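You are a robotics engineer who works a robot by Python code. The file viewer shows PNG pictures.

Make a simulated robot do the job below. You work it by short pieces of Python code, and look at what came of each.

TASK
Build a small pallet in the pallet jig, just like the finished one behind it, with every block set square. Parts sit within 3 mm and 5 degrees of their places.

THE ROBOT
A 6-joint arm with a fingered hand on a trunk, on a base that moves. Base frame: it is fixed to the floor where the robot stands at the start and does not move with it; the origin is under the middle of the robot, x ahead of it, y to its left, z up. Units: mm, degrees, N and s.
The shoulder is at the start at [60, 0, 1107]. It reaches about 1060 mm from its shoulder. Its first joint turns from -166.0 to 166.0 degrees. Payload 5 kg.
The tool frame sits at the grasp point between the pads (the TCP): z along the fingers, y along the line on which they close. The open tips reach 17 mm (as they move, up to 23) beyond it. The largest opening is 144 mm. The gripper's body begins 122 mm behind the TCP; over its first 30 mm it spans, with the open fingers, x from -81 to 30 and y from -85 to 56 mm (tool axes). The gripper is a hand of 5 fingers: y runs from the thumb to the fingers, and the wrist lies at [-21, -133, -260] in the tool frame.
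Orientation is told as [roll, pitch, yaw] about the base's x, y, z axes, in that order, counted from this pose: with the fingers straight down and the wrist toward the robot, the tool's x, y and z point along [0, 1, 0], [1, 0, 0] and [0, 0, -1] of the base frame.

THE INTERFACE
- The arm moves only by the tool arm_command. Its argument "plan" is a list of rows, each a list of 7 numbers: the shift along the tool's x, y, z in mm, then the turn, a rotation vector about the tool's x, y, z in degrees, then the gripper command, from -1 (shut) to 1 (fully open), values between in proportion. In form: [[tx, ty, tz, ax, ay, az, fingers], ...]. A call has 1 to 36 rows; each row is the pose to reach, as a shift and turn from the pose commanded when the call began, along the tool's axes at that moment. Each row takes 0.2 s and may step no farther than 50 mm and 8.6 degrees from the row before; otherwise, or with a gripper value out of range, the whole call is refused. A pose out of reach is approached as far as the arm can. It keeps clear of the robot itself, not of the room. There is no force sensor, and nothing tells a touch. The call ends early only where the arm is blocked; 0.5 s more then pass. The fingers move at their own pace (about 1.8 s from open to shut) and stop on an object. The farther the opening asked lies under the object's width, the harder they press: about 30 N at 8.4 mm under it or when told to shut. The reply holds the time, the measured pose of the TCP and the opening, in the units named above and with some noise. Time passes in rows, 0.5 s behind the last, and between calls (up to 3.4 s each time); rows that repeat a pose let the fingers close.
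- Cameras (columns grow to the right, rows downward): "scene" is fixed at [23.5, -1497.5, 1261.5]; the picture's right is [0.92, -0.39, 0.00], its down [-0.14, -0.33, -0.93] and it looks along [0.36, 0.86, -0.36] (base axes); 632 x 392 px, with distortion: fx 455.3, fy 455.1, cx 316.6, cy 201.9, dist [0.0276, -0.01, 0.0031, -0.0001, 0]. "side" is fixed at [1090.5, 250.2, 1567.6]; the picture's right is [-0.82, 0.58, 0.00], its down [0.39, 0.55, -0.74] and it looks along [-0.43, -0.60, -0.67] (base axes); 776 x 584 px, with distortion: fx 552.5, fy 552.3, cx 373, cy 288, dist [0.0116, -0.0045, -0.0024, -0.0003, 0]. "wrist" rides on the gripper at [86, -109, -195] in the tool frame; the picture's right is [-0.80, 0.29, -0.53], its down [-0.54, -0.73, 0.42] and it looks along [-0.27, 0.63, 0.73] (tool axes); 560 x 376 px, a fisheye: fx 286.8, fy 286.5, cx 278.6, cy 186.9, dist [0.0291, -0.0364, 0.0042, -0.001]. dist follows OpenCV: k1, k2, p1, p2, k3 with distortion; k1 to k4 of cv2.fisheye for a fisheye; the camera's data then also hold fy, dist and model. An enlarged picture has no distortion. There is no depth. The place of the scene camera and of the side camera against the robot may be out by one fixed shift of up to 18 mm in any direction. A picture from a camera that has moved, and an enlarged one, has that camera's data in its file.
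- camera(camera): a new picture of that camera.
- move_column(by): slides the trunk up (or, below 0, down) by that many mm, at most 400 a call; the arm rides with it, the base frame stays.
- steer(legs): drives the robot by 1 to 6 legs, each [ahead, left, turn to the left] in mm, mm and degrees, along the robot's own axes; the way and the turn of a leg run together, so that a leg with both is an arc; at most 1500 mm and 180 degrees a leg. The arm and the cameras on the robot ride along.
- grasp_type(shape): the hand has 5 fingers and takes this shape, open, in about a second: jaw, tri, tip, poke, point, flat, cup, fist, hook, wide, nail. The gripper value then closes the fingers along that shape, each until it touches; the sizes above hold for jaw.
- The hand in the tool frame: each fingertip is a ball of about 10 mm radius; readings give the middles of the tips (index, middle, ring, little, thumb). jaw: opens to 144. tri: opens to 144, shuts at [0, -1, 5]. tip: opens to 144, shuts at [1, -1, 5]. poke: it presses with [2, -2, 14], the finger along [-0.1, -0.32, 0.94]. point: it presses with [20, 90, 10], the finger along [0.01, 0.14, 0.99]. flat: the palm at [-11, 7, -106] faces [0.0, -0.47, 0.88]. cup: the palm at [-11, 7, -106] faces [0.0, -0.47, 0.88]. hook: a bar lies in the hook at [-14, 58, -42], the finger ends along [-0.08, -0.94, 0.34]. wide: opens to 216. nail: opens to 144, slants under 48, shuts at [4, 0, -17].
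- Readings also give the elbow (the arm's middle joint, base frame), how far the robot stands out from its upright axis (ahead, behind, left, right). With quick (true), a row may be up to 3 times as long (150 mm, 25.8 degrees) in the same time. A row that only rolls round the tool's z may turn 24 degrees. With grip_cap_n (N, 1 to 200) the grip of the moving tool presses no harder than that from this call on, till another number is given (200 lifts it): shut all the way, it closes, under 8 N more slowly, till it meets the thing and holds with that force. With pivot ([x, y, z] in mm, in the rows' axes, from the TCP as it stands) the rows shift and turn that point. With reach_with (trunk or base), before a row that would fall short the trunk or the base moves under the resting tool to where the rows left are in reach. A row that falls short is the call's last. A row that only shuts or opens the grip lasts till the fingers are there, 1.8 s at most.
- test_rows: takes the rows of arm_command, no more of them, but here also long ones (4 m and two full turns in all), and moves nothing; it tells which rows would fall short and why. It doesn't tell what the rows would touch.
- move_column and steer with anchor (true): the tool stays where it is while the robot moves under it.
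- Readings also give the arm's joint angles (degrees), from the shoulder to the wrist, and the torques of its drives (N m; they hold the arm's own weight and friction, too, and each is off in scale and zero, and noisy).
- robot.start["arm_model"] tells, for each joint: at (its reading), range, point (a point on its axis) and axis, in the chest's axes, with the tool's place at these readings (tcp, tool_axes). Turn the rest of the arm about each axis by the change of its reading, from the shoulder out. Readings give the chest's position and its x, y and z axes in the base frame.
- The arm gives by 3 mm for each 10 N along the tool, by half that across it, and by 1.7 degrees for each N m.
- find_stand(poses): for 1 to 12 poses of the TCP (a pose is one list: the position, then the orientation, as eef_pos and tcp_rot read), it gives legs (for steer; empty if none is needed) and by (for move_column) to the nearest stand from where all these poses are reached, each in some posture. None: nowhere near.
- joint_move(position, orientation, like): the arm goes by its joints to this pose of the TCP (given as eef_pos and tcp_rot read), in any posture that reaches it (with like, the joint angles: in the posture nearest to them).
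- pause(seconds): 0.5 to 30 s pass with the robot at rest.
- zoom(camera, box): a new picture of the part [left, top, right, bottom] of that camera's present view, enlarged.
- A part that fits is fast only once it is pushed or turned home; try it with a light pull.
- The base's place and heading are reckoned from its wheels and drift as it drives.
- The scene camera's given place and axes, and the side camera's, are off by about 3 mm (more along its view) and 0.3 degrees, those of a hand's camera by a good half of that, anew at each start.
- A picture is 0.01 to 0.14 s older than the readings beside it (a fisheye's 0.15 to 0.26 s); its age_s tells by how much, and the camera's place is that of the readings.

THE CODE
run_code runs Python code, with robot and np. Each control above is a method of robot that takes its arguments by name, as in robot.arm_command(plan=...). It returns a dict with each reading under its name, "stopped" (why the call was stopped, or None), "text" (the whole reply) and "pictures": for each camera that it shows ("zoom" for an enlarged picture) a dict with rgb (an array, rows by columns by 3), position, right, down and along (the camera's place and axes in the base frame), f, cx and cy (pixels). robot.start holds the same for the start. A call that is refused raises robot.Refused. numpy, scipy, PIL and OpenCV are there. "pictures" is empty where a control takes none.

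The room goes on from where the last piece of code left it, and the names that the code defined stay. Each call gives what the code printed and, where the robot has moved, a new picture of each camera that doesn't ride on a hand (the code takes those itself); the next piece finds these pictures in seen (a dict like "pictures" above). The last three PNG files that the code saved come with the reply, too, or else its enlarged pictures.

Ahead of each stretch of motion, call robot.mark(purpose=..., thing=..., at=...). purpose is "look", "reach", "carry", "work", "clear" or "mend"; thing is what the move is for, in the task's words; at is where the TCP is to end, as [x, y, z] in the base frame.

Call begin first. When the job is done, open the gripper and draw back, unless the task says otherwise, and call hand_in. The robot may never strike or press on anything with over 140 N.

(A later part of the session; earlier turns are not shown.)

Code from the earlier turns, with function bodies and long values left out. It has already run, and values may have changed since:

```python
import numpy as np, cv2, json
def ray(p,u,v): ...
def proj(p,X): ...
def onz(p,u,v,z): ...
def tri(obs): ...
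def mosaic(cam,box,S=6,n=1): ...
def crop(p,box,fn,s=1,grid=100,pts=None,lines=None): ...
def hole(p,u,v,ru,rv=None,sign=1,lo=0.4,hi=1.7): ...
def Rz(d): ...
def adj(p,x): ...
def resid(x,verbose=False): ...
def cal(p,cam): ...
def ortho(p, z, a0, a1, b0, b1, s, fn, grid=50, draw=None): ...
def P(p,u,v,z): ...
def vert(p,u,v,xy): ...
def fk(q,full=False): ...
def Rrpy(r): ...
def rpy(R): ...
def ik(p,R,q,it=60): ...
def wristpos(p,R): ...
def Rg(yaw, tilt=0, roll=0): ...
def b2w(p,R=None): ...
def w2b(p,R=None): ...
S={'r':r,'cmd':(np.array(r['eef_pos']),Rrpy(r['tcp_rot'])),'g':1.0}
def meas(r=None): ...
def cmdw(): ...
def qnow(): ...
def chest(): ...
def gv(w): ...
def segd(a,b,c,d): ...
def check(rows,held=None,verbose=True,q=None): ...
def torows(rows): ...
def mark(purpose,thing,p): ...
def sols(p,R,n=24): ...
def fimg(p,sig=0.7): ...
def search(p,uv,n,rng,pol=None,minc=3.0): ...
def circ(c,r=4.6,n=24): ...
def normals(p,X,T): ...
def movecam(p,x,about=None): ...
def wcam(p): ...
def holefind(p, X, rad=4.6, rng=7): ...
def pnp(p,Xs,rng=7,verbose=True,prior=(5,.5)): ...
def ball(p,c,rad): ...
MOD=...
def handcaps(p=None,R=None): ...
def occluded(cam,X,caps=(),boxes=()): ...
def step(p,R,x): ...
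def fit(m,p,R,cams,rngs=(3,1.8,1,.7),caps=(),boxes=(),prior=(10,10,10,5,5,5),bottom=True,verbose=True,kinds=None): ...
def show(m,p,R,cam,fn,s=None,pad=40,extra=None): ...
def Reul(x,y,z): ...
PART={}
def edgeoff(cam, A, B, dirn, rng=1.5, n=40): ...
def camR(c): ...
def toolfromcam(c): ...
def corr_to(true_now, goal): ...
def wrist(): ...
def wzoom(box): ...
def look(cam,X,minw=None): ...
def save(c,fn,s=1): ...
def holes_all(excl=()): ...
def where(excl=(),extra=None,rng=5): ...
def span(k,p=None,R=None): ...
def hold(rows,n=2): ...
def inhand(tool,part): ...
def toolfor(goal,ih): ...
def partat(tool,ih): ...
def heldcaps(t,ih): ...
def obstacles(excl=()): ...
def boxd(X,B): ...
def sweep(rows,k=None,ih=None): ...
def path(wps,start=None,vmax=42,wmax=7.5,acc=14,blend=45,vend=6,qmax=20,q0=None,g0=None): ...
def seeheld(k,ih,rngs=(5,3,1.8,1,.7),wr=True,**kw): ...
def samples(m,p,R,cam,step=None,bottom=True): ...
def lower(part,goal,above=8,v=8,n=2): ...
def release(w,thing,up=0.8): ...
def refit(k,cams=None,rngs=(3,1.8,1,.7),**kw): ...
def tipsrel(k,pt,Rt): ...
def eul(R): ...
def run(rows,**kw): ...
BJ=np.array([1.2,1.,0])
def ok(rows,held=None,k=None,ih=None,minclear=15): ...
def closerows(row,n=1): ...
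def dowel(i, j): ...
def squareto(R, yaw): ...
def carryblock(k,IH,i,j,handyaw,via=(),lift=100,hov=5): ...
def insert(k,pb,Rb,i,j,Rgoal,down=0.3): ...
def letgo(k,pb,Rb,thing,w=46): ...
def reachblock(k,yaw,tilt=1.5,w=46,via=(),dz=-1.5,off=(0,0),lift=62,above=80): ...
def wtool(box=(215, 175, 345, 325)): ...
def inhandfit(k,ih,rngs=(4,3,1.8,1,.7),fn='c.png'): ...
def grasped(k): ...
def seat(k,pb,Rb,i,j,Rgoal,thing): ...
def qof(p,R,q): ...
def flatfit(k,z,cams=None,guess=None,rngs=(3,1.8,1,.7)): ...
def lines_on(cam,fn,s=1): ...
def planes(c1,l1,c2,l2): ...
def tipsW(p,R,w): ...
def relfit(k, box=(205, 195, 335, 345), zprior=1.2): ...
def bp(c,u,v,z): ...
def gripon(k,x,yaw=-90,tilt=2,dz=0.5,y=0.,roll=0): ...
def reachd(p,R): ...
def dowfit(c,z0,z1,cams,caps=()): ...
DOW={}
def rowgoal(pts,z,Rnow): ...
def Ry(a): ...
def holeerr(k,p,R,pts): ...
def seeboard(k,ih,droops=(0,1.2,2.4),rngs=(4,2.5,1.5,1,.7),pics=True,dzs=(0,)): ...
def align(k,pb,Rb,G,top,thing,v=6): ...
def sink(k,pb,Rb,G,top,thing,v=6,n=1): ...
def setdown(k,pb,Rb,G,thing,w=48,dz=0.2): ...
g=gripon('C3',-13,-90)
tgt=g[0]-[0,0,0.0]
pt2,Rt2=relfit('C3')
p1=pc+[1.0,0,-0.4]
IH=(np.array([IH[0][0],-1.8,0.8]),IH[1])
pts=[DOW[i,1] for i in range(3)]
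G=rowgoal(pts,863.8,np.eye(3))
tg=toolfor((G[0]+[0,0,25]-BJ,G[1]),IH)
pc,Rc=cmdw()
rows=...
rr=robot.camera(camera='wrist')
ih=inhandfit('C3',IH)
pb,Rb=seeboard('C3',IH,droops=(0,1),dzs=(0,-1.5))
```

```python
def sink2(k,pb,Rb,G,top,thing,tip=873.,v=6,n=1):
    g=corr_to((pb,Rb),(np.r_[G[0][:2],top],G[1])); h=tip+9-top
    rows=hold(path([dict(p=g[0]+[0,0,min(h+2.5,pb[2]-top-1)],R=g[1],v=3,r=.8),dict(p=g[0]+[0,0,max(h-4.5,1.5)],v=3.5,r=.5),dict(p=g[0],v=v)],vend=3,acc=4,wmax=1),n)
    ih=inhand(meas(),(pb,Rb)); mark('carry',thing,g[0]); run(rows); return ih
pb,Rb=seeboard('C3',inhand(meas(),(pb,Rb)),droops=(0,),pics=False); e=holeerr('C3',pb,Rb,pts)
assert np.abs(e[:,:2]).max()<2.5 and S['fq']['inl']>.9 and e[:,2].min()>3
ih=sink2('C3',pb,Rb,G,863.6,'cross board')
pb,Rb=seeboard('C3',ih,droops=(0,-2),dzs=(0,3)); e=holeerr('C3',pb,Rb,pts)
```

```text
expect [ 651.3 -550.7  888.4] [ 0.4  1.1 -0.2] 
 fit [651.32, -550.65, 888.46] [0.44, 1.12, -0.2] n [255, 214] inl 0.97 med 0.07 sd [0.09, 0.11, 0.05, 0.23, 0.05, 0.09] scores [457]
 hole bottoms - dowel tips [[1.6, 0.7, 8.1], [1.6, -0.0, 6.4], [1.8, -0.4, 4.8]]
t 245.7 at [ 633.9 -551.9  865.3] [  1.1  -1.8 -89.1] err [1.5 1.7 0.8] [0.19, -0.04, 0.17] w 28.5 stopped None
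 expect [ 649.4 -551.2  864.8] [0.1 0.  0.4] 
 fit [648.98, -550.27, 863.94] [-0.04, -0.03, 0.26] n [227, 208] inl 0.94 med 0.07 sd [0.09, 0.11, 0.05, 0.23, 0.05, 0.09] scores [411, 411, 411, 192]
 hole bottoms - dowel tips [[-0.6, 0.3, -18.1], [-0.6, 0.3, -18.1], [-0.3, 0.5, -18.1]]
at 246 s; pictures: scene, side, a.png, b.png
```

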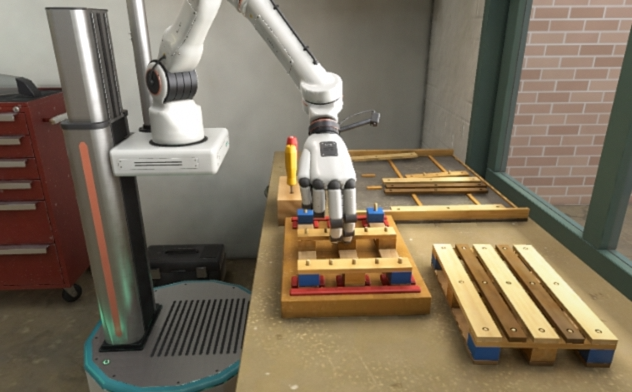

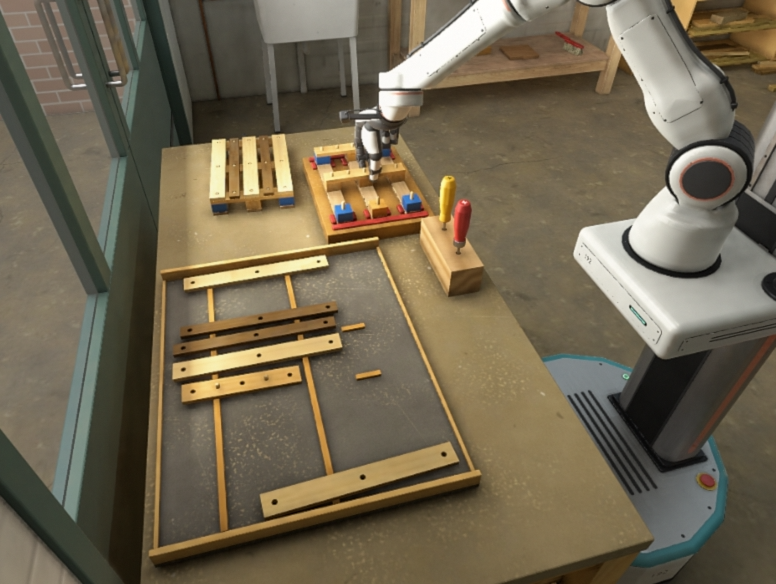

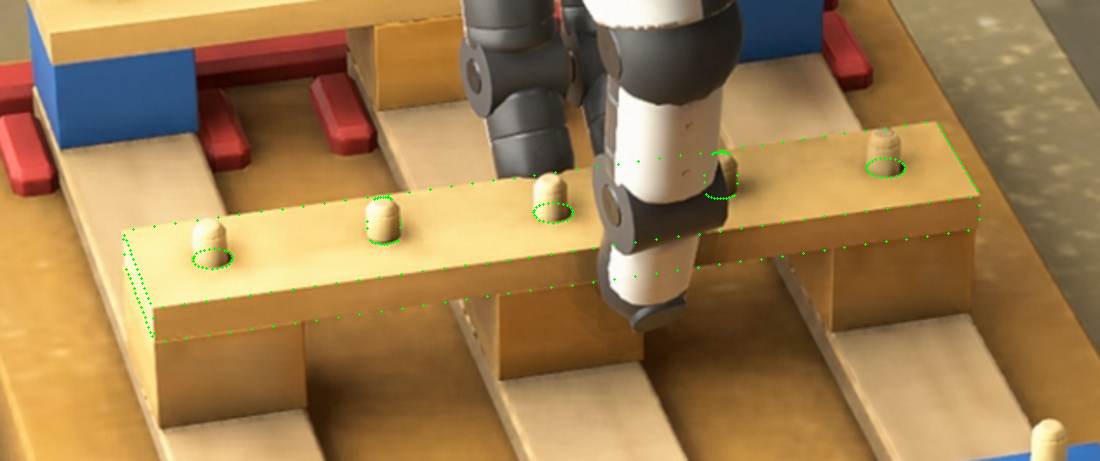

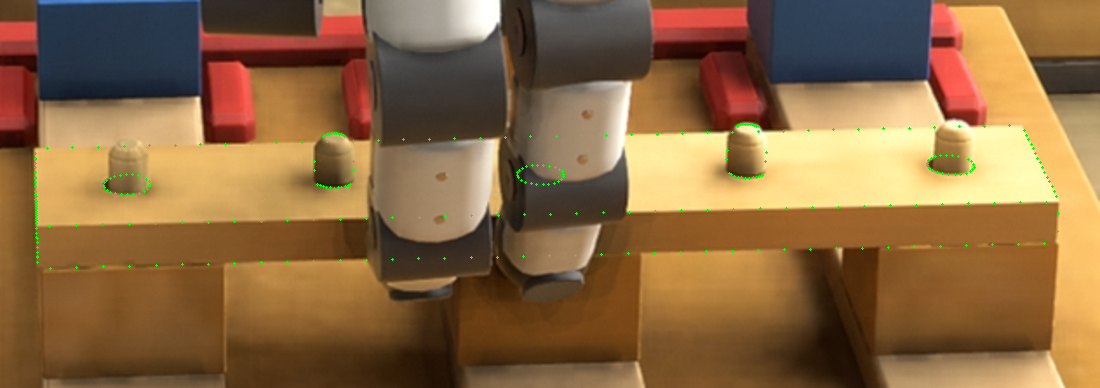

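```python
letgo('C3',pb,Rb,'cross board',w=48)
refit('C3'); refit('C2'); refit('C1',cams=[look('side',span('C1'))],prior=(5,5,.15,.3,.3,3))
print(S['r']['fingertips'])
tipM=np.array([-11.6,33.8,6.2]); tipI=np.array([13.6,33.8,5.8]); tipT=np.array([-0.3,-37.5,3.0])
t_,p1_,R1_=PART['C1']; piv=p1_+R1_@[-100,0,0]; y0=eul(R1_)[2]
def c1pose(th): return piv+Rz(th)@(p1_-piv),Rz(th)@R1_
def c1hand(th,roll,gap,zM,xm=2):
    p,R=c1pose(th); M=p+R@[xm,-18-gap,0]; M[2]=zM; Rt=Rg(y0+th-90,2,roll); return M-Rt@tipM,Rt
for th,roll,gap,zM in [(0,15,7,823),(0,15,7.2,815),(1,14.5,9,811),(3,13.5,10,807.5),(8,10.5,10,805.5),(16,6.5,10,804.8),(24,2.6,10,804.5)]:
    h=c1hand(th,roll,gap,zM); print(th,h[0],rpy(h[1]),round(reachd(*h)),'M',h[0]+h[1]@tipM,'I',h[0]+h[1]@tipI,'T',h[0]+h[1]@tipT)
```

```text
t 247.4 at [ 633.8 -551.7  865.1] [  1.   -1.9 -89. ] err [1.4 1.9 0.6] [0.09, 0.06, 0.27] w 45.7 stopped None
C3  fit [648.91, -550.28, 863.9] rot [-0.06, -0.04, 0.22] n [227, 205] inl 0.94 med 0.07 sd [0.08, 0.11, 0.06, 0.24, 0.05, 0.09]
C2  fit [648.88, -682.77, 863.97] rot [0.02, -0.0, 0.07] n [134, 266] inl 0.94 med 0.07 sd [0.1, 0.19, 0.1, 0.22, 0.1, 0.18]
C1  fit [999.57, -12.56, 807.23] rot [-0.03, -2.91, 0.58] n [275] inl 0.99 med 0.04 sd [0.11, 0.47, 0.56, 0.32, 0.46, 0.39]
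[[12.1, 33.8, 6.3], [-12.2, 34.5, 6.0], [-35.3, -9.7, -79.3], [-52.3, -11.3, -87.9], [-0.3, -34.7, 5.0]]
0 [1011.1   -3.4  830.8] [ 15.   -2.  -89.4] 743 M [1001.8  -37.5  823. ] I [1026.1  -37.1  829.9] T [1011.2   34.   826.5]
0 [1011.1   -3.6  822.8] [ 15.   -2.  -89.4] 743 M [1001.8  -37.7  815. ] I [1026.1  -37.3  821.9] T [1011.2   33.8  818.5]
1 [1011.    -3.4  818.7] [ 14.5  -2.  -88.4] 743 M [1002.3  -37.8  811. ] I [1026.6  -36.9  817.7] T [1010.4   34.   814.4]
3 [1010.8   -0.5  815.1] [ 13.5  -2.  -86.4] 742 M [1003.1  -35.2  807.5] I [1027.5  -33.4  813.8] T [1008.9   36.8  810.8]
8 [1009.7    9.2  812.5] [ 10.5  -2.  -81.4] 743 M [1004.6  -26.1  805.5] I [1029.   -22.2  810.5] T [1004.4   46.1  808.2]
16 [1006.    24.4  811.1] [  6.5  -2.  -73.4] 740 M [1005.3  -11.3  804.8] I [1029.3   -4.1  808. ] T [995.4  60.2 806.8]
24 [1000.1   39.   810. ] [  2.6  -2.  -65.4] 736 M [1004.     3.3  804.5] I [1026.8   13.8  806. ] T [984.4  72.9 805.7]
at 247 s; pictures: scene, side, 470_zoom.png, 471_zoom.png, 472_zoom.png
```

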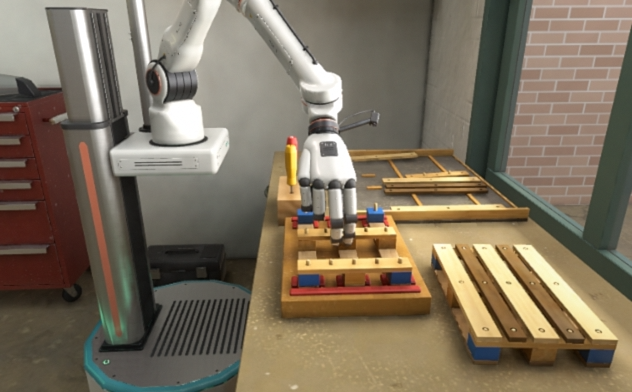

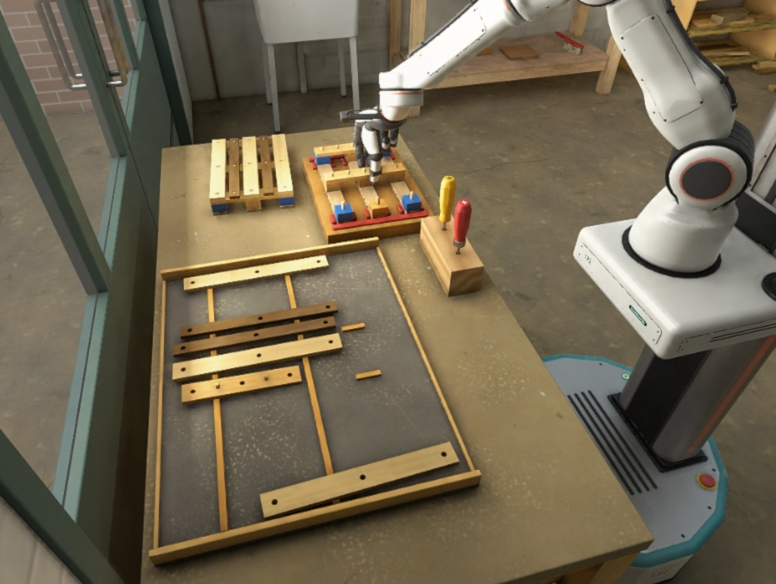

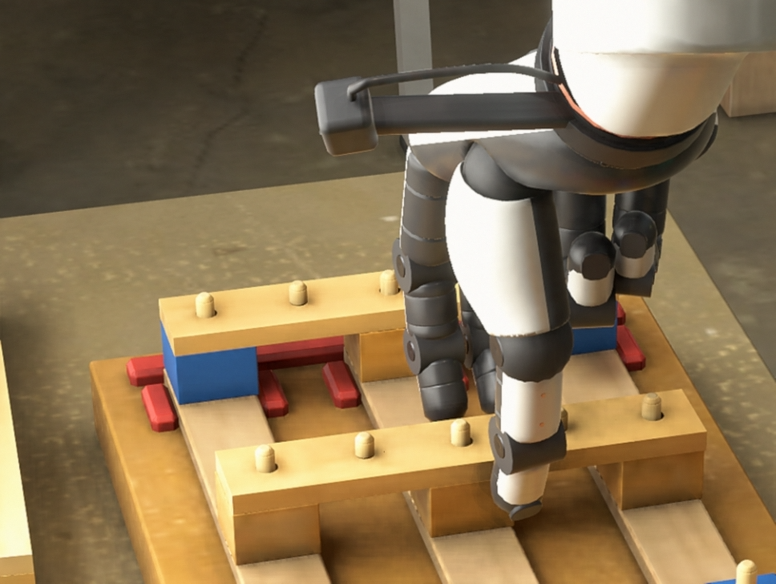

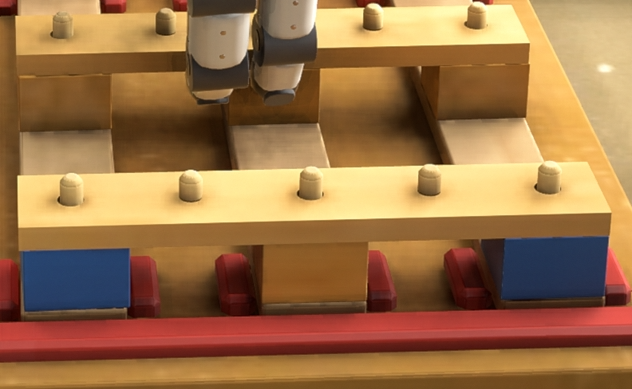

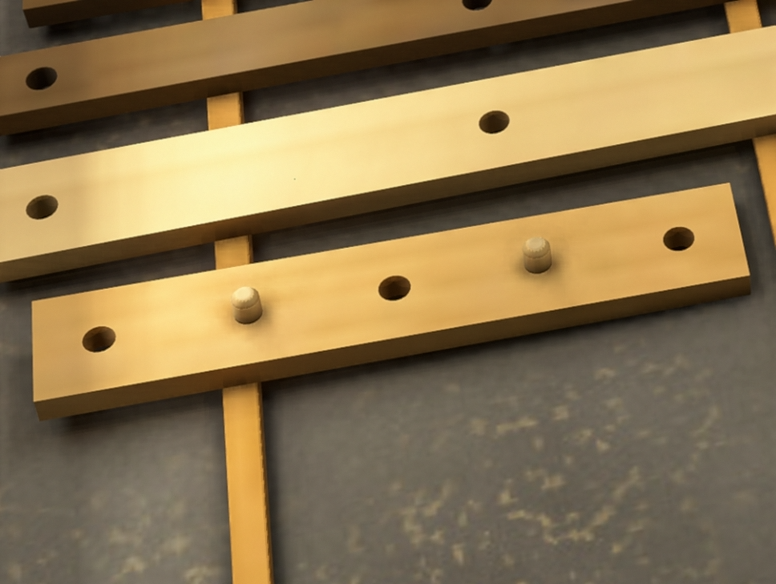

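```python
SW=[(0,13.5,7,821),(0,13.5,7.3,815),(1,13,9,811),(3.2,11.5,10,807.7),(8,8.5,10,805.8),(13,5.3,10,805.0),(18,2.7,10,804.6)]
for s_ in SW:
    h=c1hand(*s_,xm=3); print(s_,round(reachd(*h)),'M',h[0]+h[1]@tipM,'I',h[0]+h[1]@tipI)
h0=c1hand(*SW[0],xm=3); pc,Rc=cmdw(); tgt=h0[0]-[0,1.5,0.8]
rows=hold(path([dict(p=pc+[0,0,64],v=26,r=32),dict(p=[800,-300,930],r=100),dict(p=tgt+[-8,-12,72],R=h0[1],w=48,r=50),dict(p=tgt,v=16)],vmax=46,vend=4),2)
o=ok(rows)
mark('reach','cross board',rows[-1][0]); r=run(rows)
pt,Rt,wf,x=where(); tipsrel('C1',pt,Rt)
pt2,Rt2=relfit('C1'); tipsrel('C1',pt2,Rt2); print('goal',h0[0])
```

```text
(0, 13.5, 7, 821) 750 M [1002.8  -37.5  821. ] I [1027.2  -37.1  827.3]
(0, 13.5, 7.3, 815) 750 M [1002.8  -37.8  815. ] I [1027.2  -37.4  821.3]
(1, 13, 9, 811) 750 M [1003.3  -37.7  811. ] I [1027.7  -36.8  817.1]
(3.2, 11.5, 10, 807.7) 751 M [1004.2  -34.7  807.7] I [1028.7  -32.9  813.1]
(8, 8.5, 10, 805.8) 753 M [1005.6  -25.9  805.8] I [1030.2  -22.1  809.9]
(13, 5.3, 10, 805.0) 755 M [1006.3  -16.6  805. ] I [1030.6  -10.7  807.7]
(18, 2.7, 10, 804.6) 753 M [1006.1   -7.3  804.6] I [1030.     0.7  806.2]
rows 25 qmin [-11.8  28.8  36.9 -68.2  35.8  75.8] qmax [ 44.1  73.   98.3 -62.2  85.6  96. ] 
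  qend [-11.8  73.   36.9 -68.2  85.2  96. ] min|q5| 35.8 ikerr 0.0 maxdq 8.0 reach 750.0 clear 138 (0, 3)
sweep 5|C3 21|C3 41|BB2d 41|BB2d 50|C3d 46|BB3d 46|BB3d 43|BB3d 67|BB3d 86|wallR 89|wallR 98|D1 93|D1 89|D1 84|D1 80|C1d 75|W2 64|W2 52|W2 38|W2 24|W2 10|W2 5|W2 5|W2 5|W2
t 253.2 at [1013.6   -3.6  828. ] [ 13.5  -2.  -89.2] err [1.2 1.2 0.3] [0.0, 0.0, 0.22] w 45.7 stopped None
pnp 7 [-1.53, 0.76, -0.66, 0.1, 0.11, 0.08] res px [0.04, 0.06, 0.12, 0.08, 0.13, 0.07, 3.33]
 true tcp [1012.6   -2.1  828. ] [13.22, -1.86, -88.87] | vs cam-reading [-1.7  1.1 -0.8] vs reading [-1.   1.5 -0. ] vs cmd [0.3 2.7 0.2]
 tips in part frame [[27.6, -23.5, 17.1], [3.6, -24.6, 13.1], [14.4, 44.8, 14.0]]
 rel  fit [-18.24, 9.2, 17.2] rot [-178.1, -10.6, 0.76] n [120] inl 0.98 med 0.02 sd [0.19, 0.34, 0.55, 0.27, 0.29, 0.22]
 tcp by part [1013.2   -2.4  827.9] vs reading [-0.4  1.2 -0.1] vs cmd [0.8 2.4 0.1]
 tips in part frame [[28.0, -23.9, 17.1], [4.0, -24.9, 13.0], [15.1, 44.5, 13.8]]
goal [1012.3   -3.4  828.6]
at 253 s; pictures: scene, side, c.png
```

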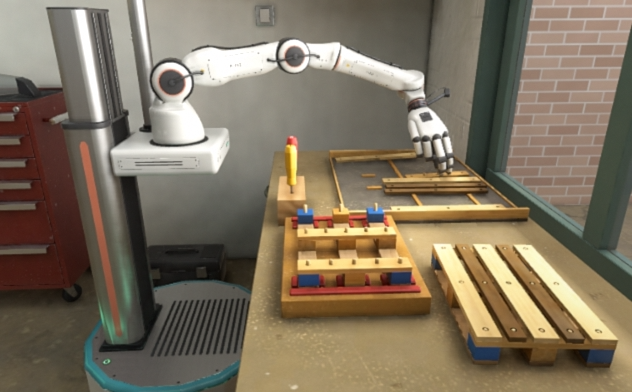

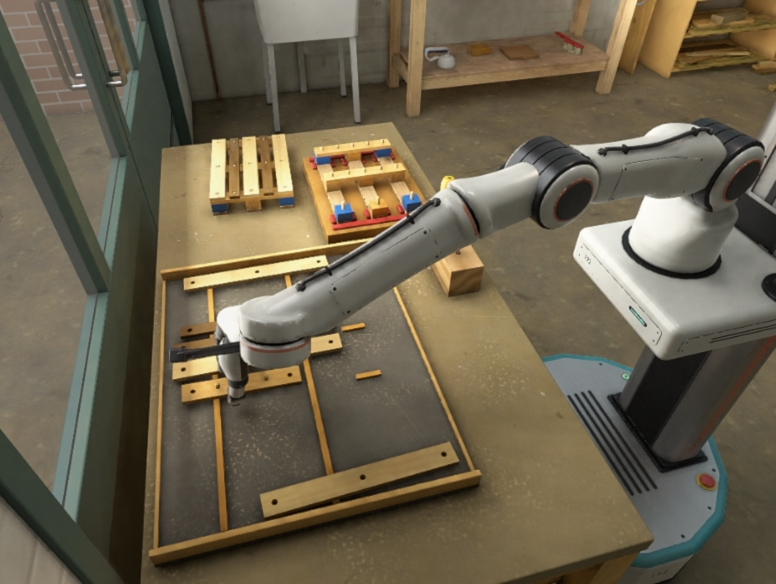

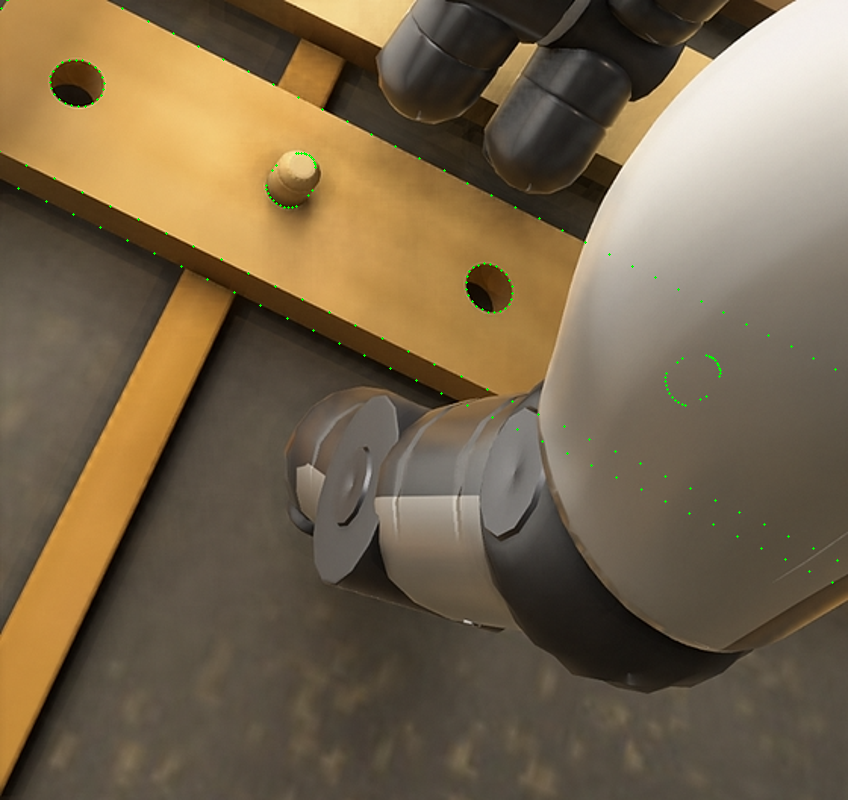

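```python
bias=np.array([0.7,2.0,0.4]); wp=[]
for s_,v in zip(SW[1:],(4,3.5,4,7,9,9)):
    h=c1hand(*s_,xm=3); wp.append(dict(p=h[0]-bias,R=h[1],v=v,r=3))
rows=hold(path(wp,vend=3,acc=4,wmax=4),2); o=check(rows)
t=robot.test_rows(plan=torows(rows))['text']; print(t); assert 'every row is in reach' in t
mark('reach','cross board',rows[-1][0]); r=run(rows)
PART['C1']=('C',*c1pose(18))
za=look('side',span('C1')); save(za,'a.png',1.3)
ihh=inhand(meas(),PART['C1'][1:]); z=wtool((205,195,335,345)); save(z,'b.png',1.3)
```

```text
rows 11 qmin [-12.8  72.9  34.9 -68.   81.8  77.1] qmax [-11.6  74.6  37.7 -65.2  84.6  96.5] 
  qend [-12.8  74.2  35.6 -65.2  81.8  77.1] min|q5| 81.8 ikerr 0.0 maxdq 3.9 reach 753.0 clear 231 (5, 0)
every row is in reach
fingertips at the last pose, as now bent (base frame): [[953.0, -364.0, 803.0], [929.0, -363.0, 802.0], [904.0, -316.0, 883.0], [888.0, -314.0, 893.0], [944.0, -295.0, 801.0]]
t 255.5 at [1005.8   26.6  811.2] [  2.6  -2.1 -71.4] err [0.5 0.1 1.5] [-0.13, 0.06, 0.02] w 46.9 stopped None
at 256 s; pictures: scene, side, a.png, b.png
```

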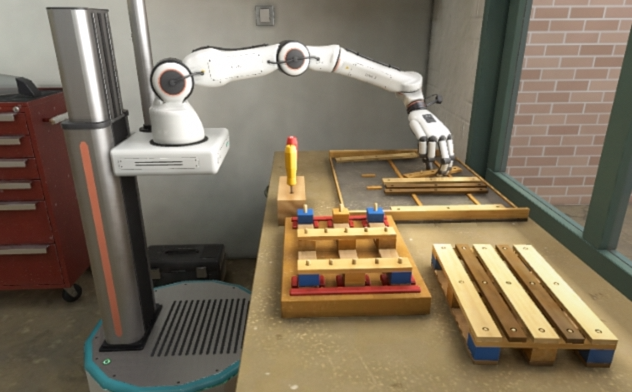

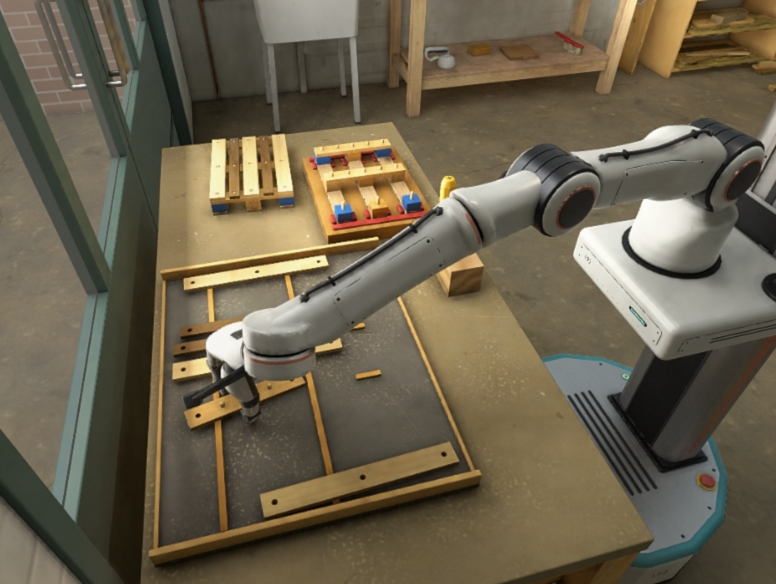

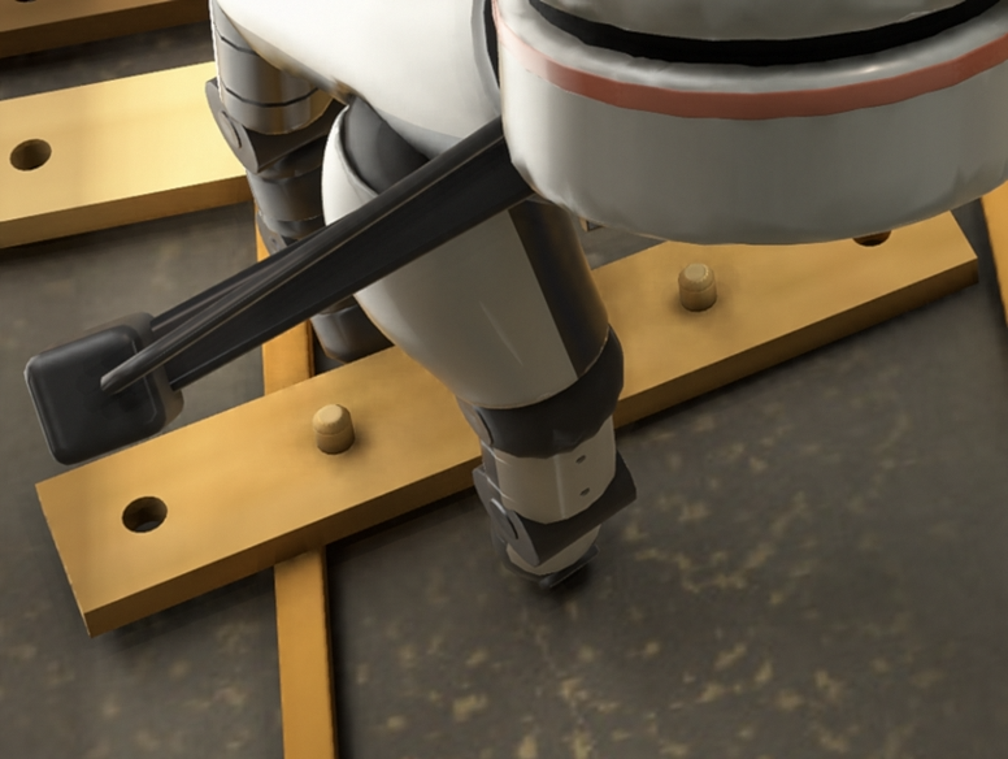

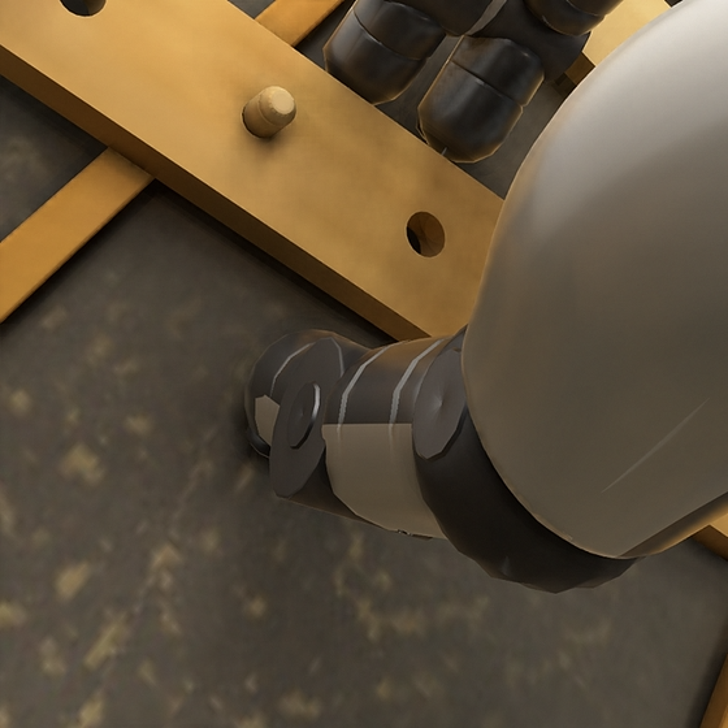

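```python
C=[]
pm,Rm=meas(); Ip=pm+Rm@np.array(S['r']['fingertips'][0])
for th in (11,13,15,17):
  for dx in (-3,1):
    R_=Rz(th)@R1_; p_=Ip+R_@[-27+dx,28,0]; p_[2]=807.1
    a=fit(MOD['C'],p_,R_,[za],caps=handcaps(),rngs=(4,3,1.8,1,.7),prior=(8,8,.15,.5,.3,4),verbose=False); q=S['fq']; C.append((q['inl']*sum(q['n']),a,q))
C.sort(key=lambda c:-c[0]); print([int(c[0]) for c in C],C[0][2]); PART['C1']=('C',*C[0][1]); print(PART['C1'][1],eul(PART['C1'][2]))
show(MOD['C'],*C[0][1],za,'a.png',pad=60)
pt2,Rt2=relfit('C1'); tipsrel('C1',pt2,Rt2)
print('tips z',(pt2+np.array(S['r']['fingertips'])@Rt2.T)[[0,1,4]])
```

```text
[175, 175, 175, 175, 175, 175, 175, 96] {'n': [177], 'inl': np.float64(0.9887005649717514), 'med': np.float64(0.03555825524167144), 'sd': array([0.1, 0.4, 0.5, 0.6, 0.5, 0.4])}
[995.3  18.7 807.1] [-0.7 -2.6 15. ]
 rel  fit [-11.84, 4.6, 3.35] rot [-178.76, -0.16, 4.04] n [102] inl 0.99 med 0.02 sd [0.32, 0.47, 0.79, 0.29, 0.29, 0.25]
 tcp by part [1004.8   26.9  810.9] vs reading [-0.9  0.3 -0.4] vs cmd [-0.5  0.4  1.1]
 tips in part frame [[25.8, -27.6, -2.3], [2.3, -30.7, -1.8], [9.0, 39.9, -2.5]]
tips z [[1027.4   -1.4  806.4]
 [1005.5  -10.3  805.8]
 [ 993.8   59.6  804.6]]
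at 256 s; pictures: a.png, c.png
```

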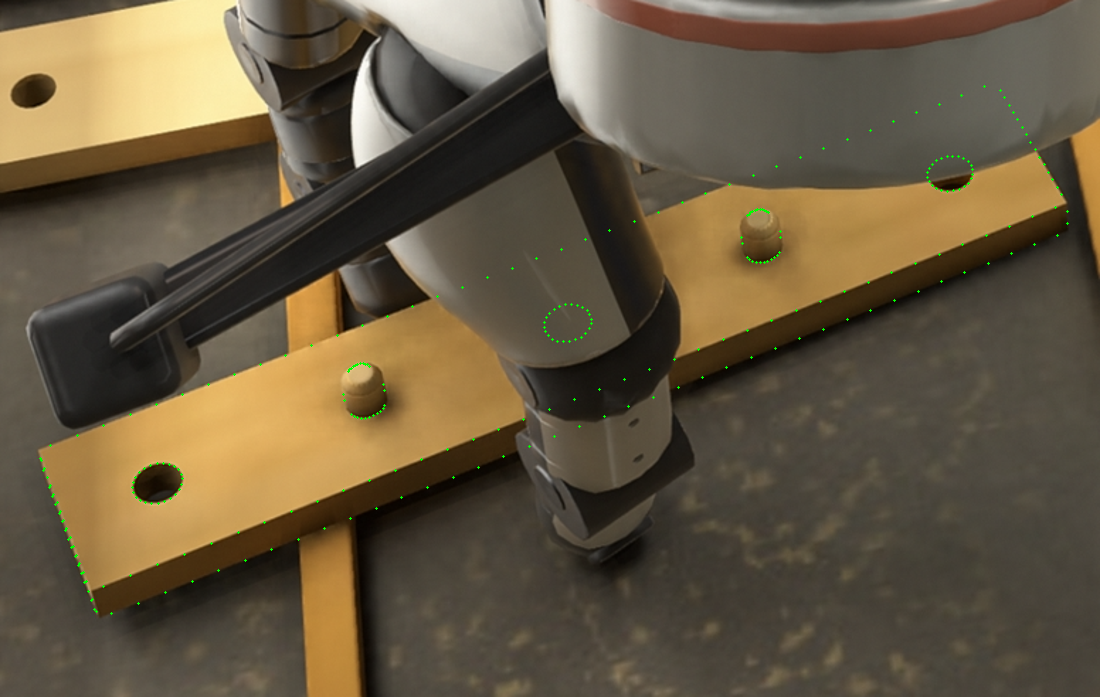

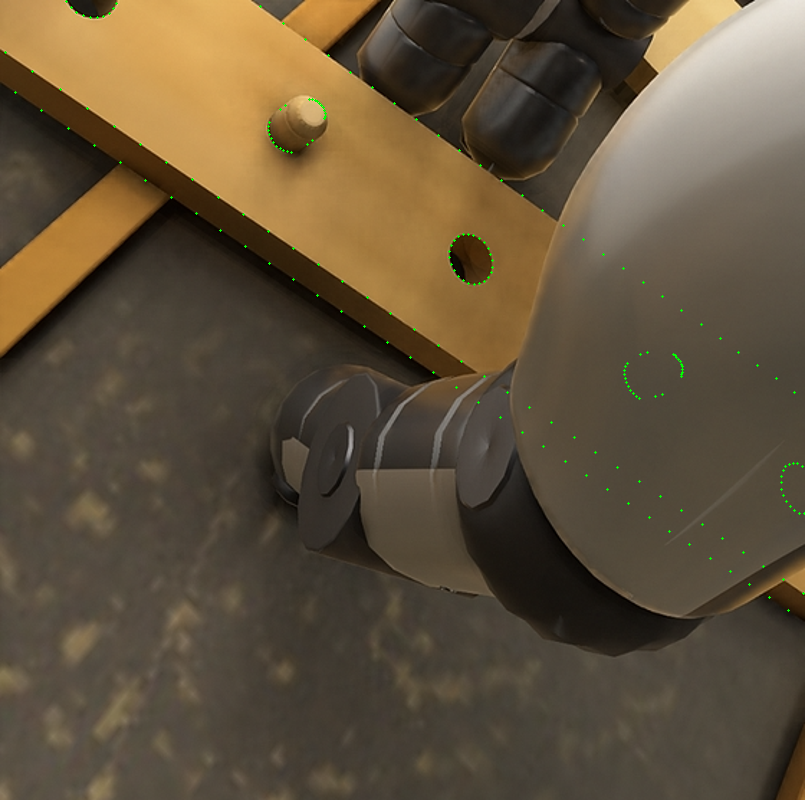

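```python
pc,Rc=cmdw(); R1=Rg(rpy(Rc)[2],1.2,2.0); p1=pc+[0.7,-2.5,-1.5]; print(reachd(p1,R1))
mark('reach','cross board',p1); r=run([(p1,R1,S['g']),(p1,R1,S['g']),(p1,R1,-1.)],grip_cap_n=15)
pm,Rm=meas(); ih0=(np.array([-12.5,-1.5,1.5]),Rg(-90,0.5,-.5).T)
IH=inhandfit('C1',ih0,rngs=(6,4,3,1.8,1,.7)); T=np.array(S['r']['fingertips']); print(' tips in part frame',((T-IH[0])@IH[1])[[0,1,4]].round(1).tolist())
print(partat(meas(),IH)[0],eul(partat(meas(),IH)[1]))
```

```text
755.8351745727125
t 257.3 at [1005.8   24.2  809.6] [  1.9  -1.2 -71.4] err [-0.2  0.2  1.4] [-0.03, 0.09, 0.02] w 30.0 stopped None
 in hand  fit [-12.22, -4.76, 2.07] rot [-179.32, 0.7, 1.28] n [77] inl 0.97 med 0.03 sd [0.48, 0.68, 1.23, 0.99, 1.13, 0.67]
 tips in part frame [[25.2, -27.3, -4.4], [0.8, -27.1, -2.8], [11.4, 24.8, -2.7]]
[992.8  24.7 807. ] [-0.5 -2.6 17.4]
at 257 s; pictures: scene, side, c.png
```

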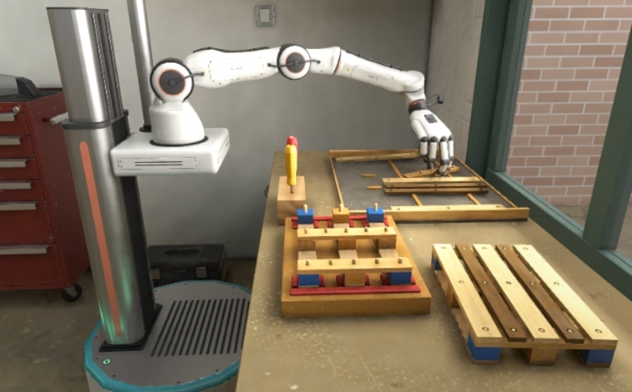

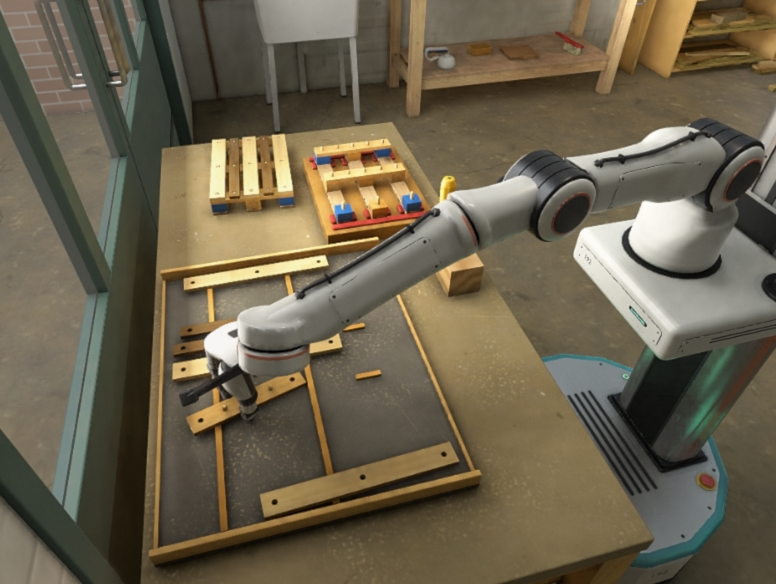

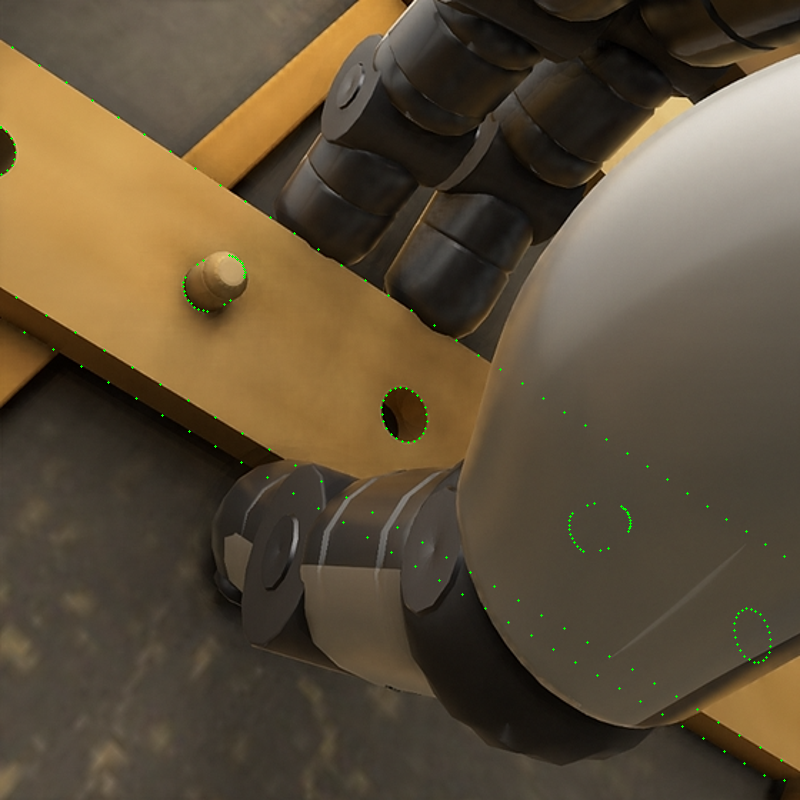

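```python
pts=[DOW[i,0] for i in range(3)]; G=rowgoal(pts,863.8,np.eye(3)); print(G[0],eul(G[1]))
IH0=IH
pc,Rc=cmdw(); up=path([dict(p=pc+[-1,0,16],v=8)],vend=6,acc=5)
tg=toolfor((G[0]+[0,0,25.5]-BJ,G[1]),IH); print(tg[0],rpy(tg[1]))
def rest(start): return hold(path([dict(p=pc+[-6,0,100],v=28,r=55),dict(p=[760,-380,928],R=tg[1],r=80),dict(p=tg[0]+[0,0,30],r=24),dict(p=tg[0],v=14)],vmax=46,start=start),2)
o=ok(up+rest(up[-1][:2]),heldcaps('C',IH),'C1',IH)
mark('carry','cross board',tg[0]); r=run(up)
ih=inhandfit('C1',IH); T=np.array(S['r']['fingertips']); d=((T-ih[0])@ih[1])[[0,1,4]]; print(d.round(1).tolist())
if S['fq']['inl']>.85 and d[:,2].mean()<-2 and abs(eul(ih[1].T@IH[1])[0])<4:
    IH=ih; tg=toolfor((G[0]+[0,0,25.5]-BJ,G[1]),IH); rows=rest(None); r=run(rows)
    pb,Rb=seeboard('C1',IH,droops=(0,1),dzs=(0,-1.5,1.5)); e=holeerr('C1',pb,Rb,pts)
```

```text
[ 649.8 -418.9  863.8] [0.  0.  0.1]
[ 660.9 -424.3  891.3] [ -0.7  -0.7 -88.6]
rows 24 qmin [-12.4  25.   33.3 -67.7  44.7  71.4] qmax [ 31.6  74.9 107.  -62.9  86.   88.5] 
  qend [ 31.6  26.9 107.  -67.7  44.7  88.5] min|q5| 44.7 ikerr 0.0 maxdq 9.7 reach 755.0 clear 61 (21, 8)
sweep 5|floor|4.3|floor 10|floor|9.7|floor 15|floor|14.8|floor 29|floor|28.6|floor 55|floor|46.2|W2 72|W2|66.6|W2 83|W2|82.0|W2 86|W2|86.7|W2 88|D2|89.2|W2 90|D1|91.7|D1 93|D1|94.6|D1 96|D1|98.1|D1 98|W1|104.2|wallR 84|wallR|89.2|wallR 83|wallR|86.7|wallR 59|BB3d|66.1|BB3d 38|BB3d|46.9|BB2d 37|BB3d|40.5|BB2d 40|BB2d|38.6|BB2d 33|BB2d|29.8|BB2d 21|BB2d|17.0|BB2d 14|BB2d|7.3|BB2d 14|BB2d|7.3|BB2d 14|BB2d|7.3|BB2d
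t 258.4 at [1004.8   24.8  824.8] [  1.7  -1.3 -71.3] err [-0.2  0.8  0.6] [-0.19, 0.25, 0.12] w 27.5 stopped None
 in hand  fit [-12.67, -3.12, 1.62] rot [-179.1, -0.11, -0.03] n [77] inl 0.97 med 0.03 sd [0.43, 0.62, 1.09, 1.04, 1.14, 0.67]
[[24.2, -26.0, -3.4], [0.7, -25.5, -3.2], [12.5, 25.8, -2.4]]
t 263.3 at [ 661.6 -422.7  892. ] [  0.   -1.  -89.6] err [0.3 0.2 1. ] [-0.1, 0.11, 0.29] w 27.5 stopped None
 expect [ 648.9 -419.7  890.3] [-0.1  0.1  0.4] 
 fit [650.48, -419.73, 890.34] [-0.4, 0.06, 0.27] n [249, 200] inl 0.96 med 0.07 sd [0.08, 0.11, 0.06, 0.21, 0.05, 0.09] scores [431, 431, 431, 431, 431, 431]
 hole bottoms - dowel tips [[0.5, -1.1, 8.4], [0.6, -1.1, 8.2], [1.0, -0.7, 8.2]]
at 263 s; pictures: scene, side, c.png, a.png, b.png
```

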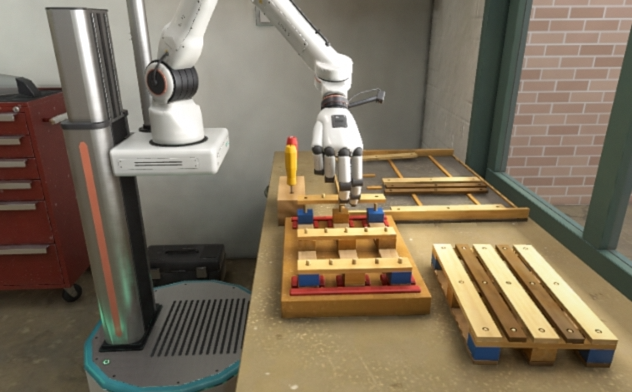

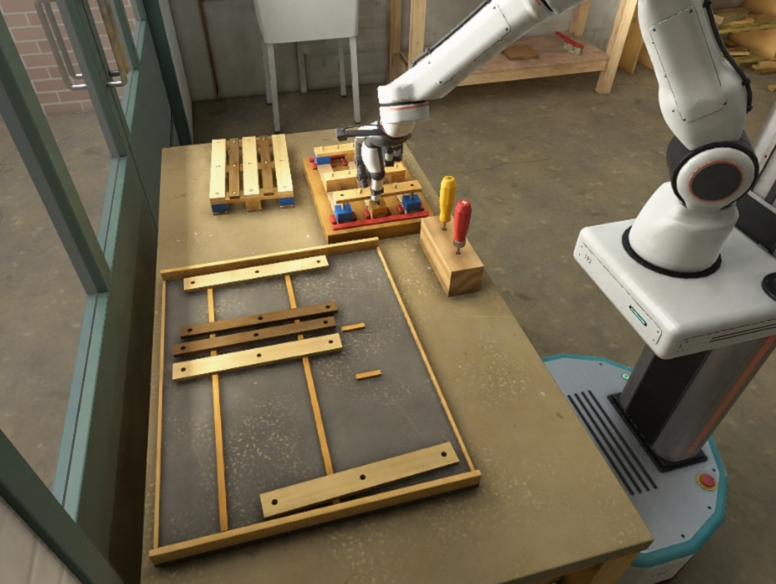

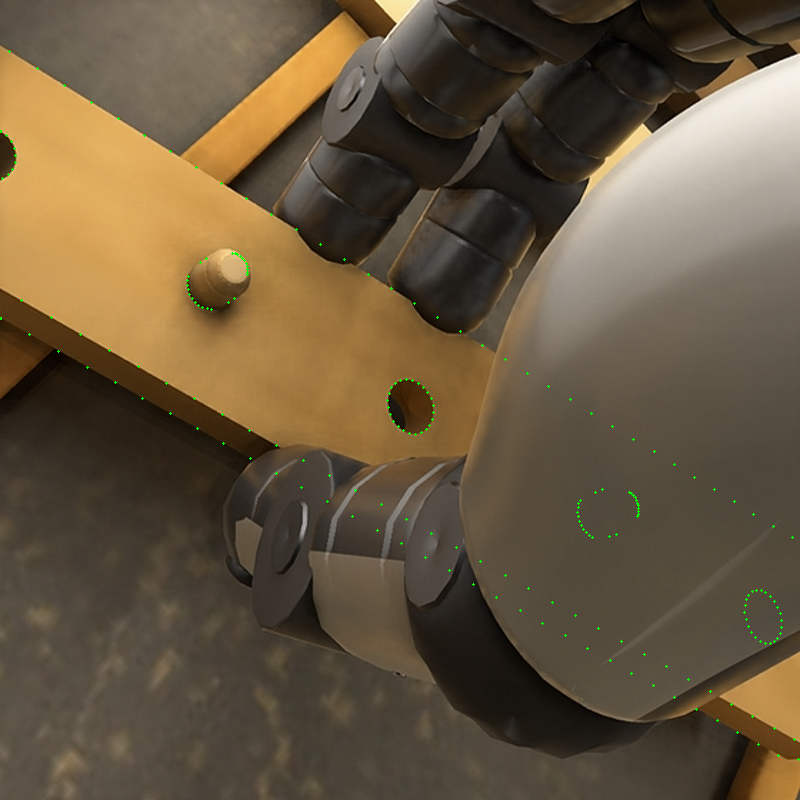

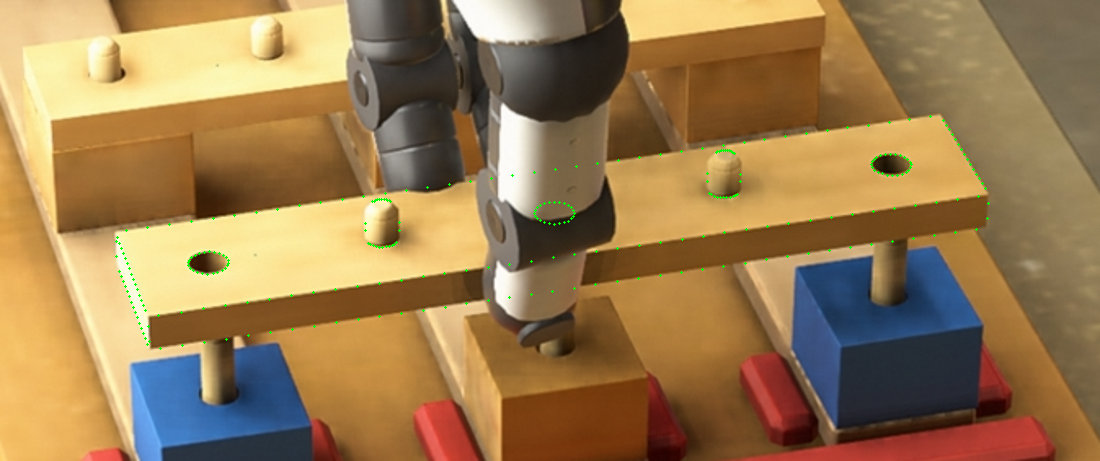

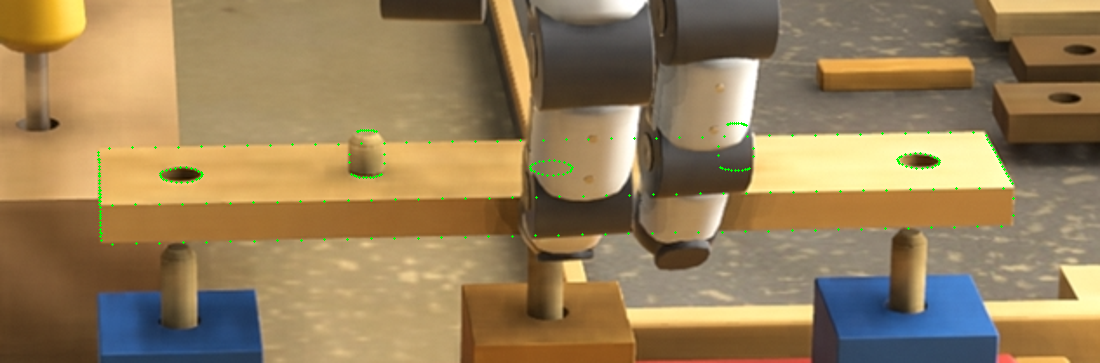

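```python
pb,Rb=seeboard('C1',inhand(meas(),(pb,Rb)),droops=(0,),pics=False); e=holeerr('C1',pb,Rb,pts)
assert np.abs(e[:,:2]).max()<2.5 and S['fq']['inl']>.9 and e[:,2].min()>3
G=(G[0]+[-0.3,0,0],G[1])
ih=sink2('C1',pb,Rb,G,863.6,'cross board')
pb,Rb=seeboard('C1',ih,droops=(0,-2),dzs=(0,3)); e=holeerr('C1',pb,Rb,pts)
if abs(pb[2]-863.9)<1.2 and np.abs(eul(Rb)[:2]).max()<.8:
    letgo('C1',pb,Rb,'cross board',w=48); refit('C1')
```

```text
expect [ 650.5 -419.7  890.3] [-0.4  0.1  0.3] 
 fit [650.55, -419.83, 890.37] [-0.4, 0.06, 0.27] n [249, 200] inl 0.96 med 0.07 sd [0.09, 0.1, 0.06, 0.21, 0.05, 0.09] scores [430]
 hole bottoms - dowel tips [[0.6, -1.2, 8.4], [0.6, -1.2, 8.3], [1.1, -0.8, 8.3]]
t 265.1 at [ 662.2 -420.6  867.3] [  0.1  -0.5 -90. ] err [2.  1.3 3.1] [0.0, 0.06, 0.03] w 27.6 stopped None
 expect [ 651.2 -417.7  865.7] [ 0.1 -0.  -0.1] 
 fit [650.37, -418.46, 863.92] [0.01, -0.02, 0.15] n [243, 197] inl 0.96 med 0.06 sd [0.09, 0.1, 0.06, 0.22, 0.05, 0.09] scores [424, 424, 274, 211]
 hole bottoms - dowel tips [[0.4, 0.4, -18.2], [0.5, 0.3, -18.2], [0.9, 0.5, -18.1]]
t 266.8 at [ 661.7 -419.6  865.4] [  0.1  -0.4 -90. ] err [1.6 2.3 1.2] [0.1, 0.06, 0.03] w 46.8 stopped None
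C1  fit [650.32, -418.49, 863.99] rot [-0.0, -0.03, 0.16] n [247, 190] inl 0.96 med 0.06 sd [0.09, 0.1, 0.06, 0.22, 0.05, 0.09]
at 267 s; pictures: scene, side, a.png, b.png
```

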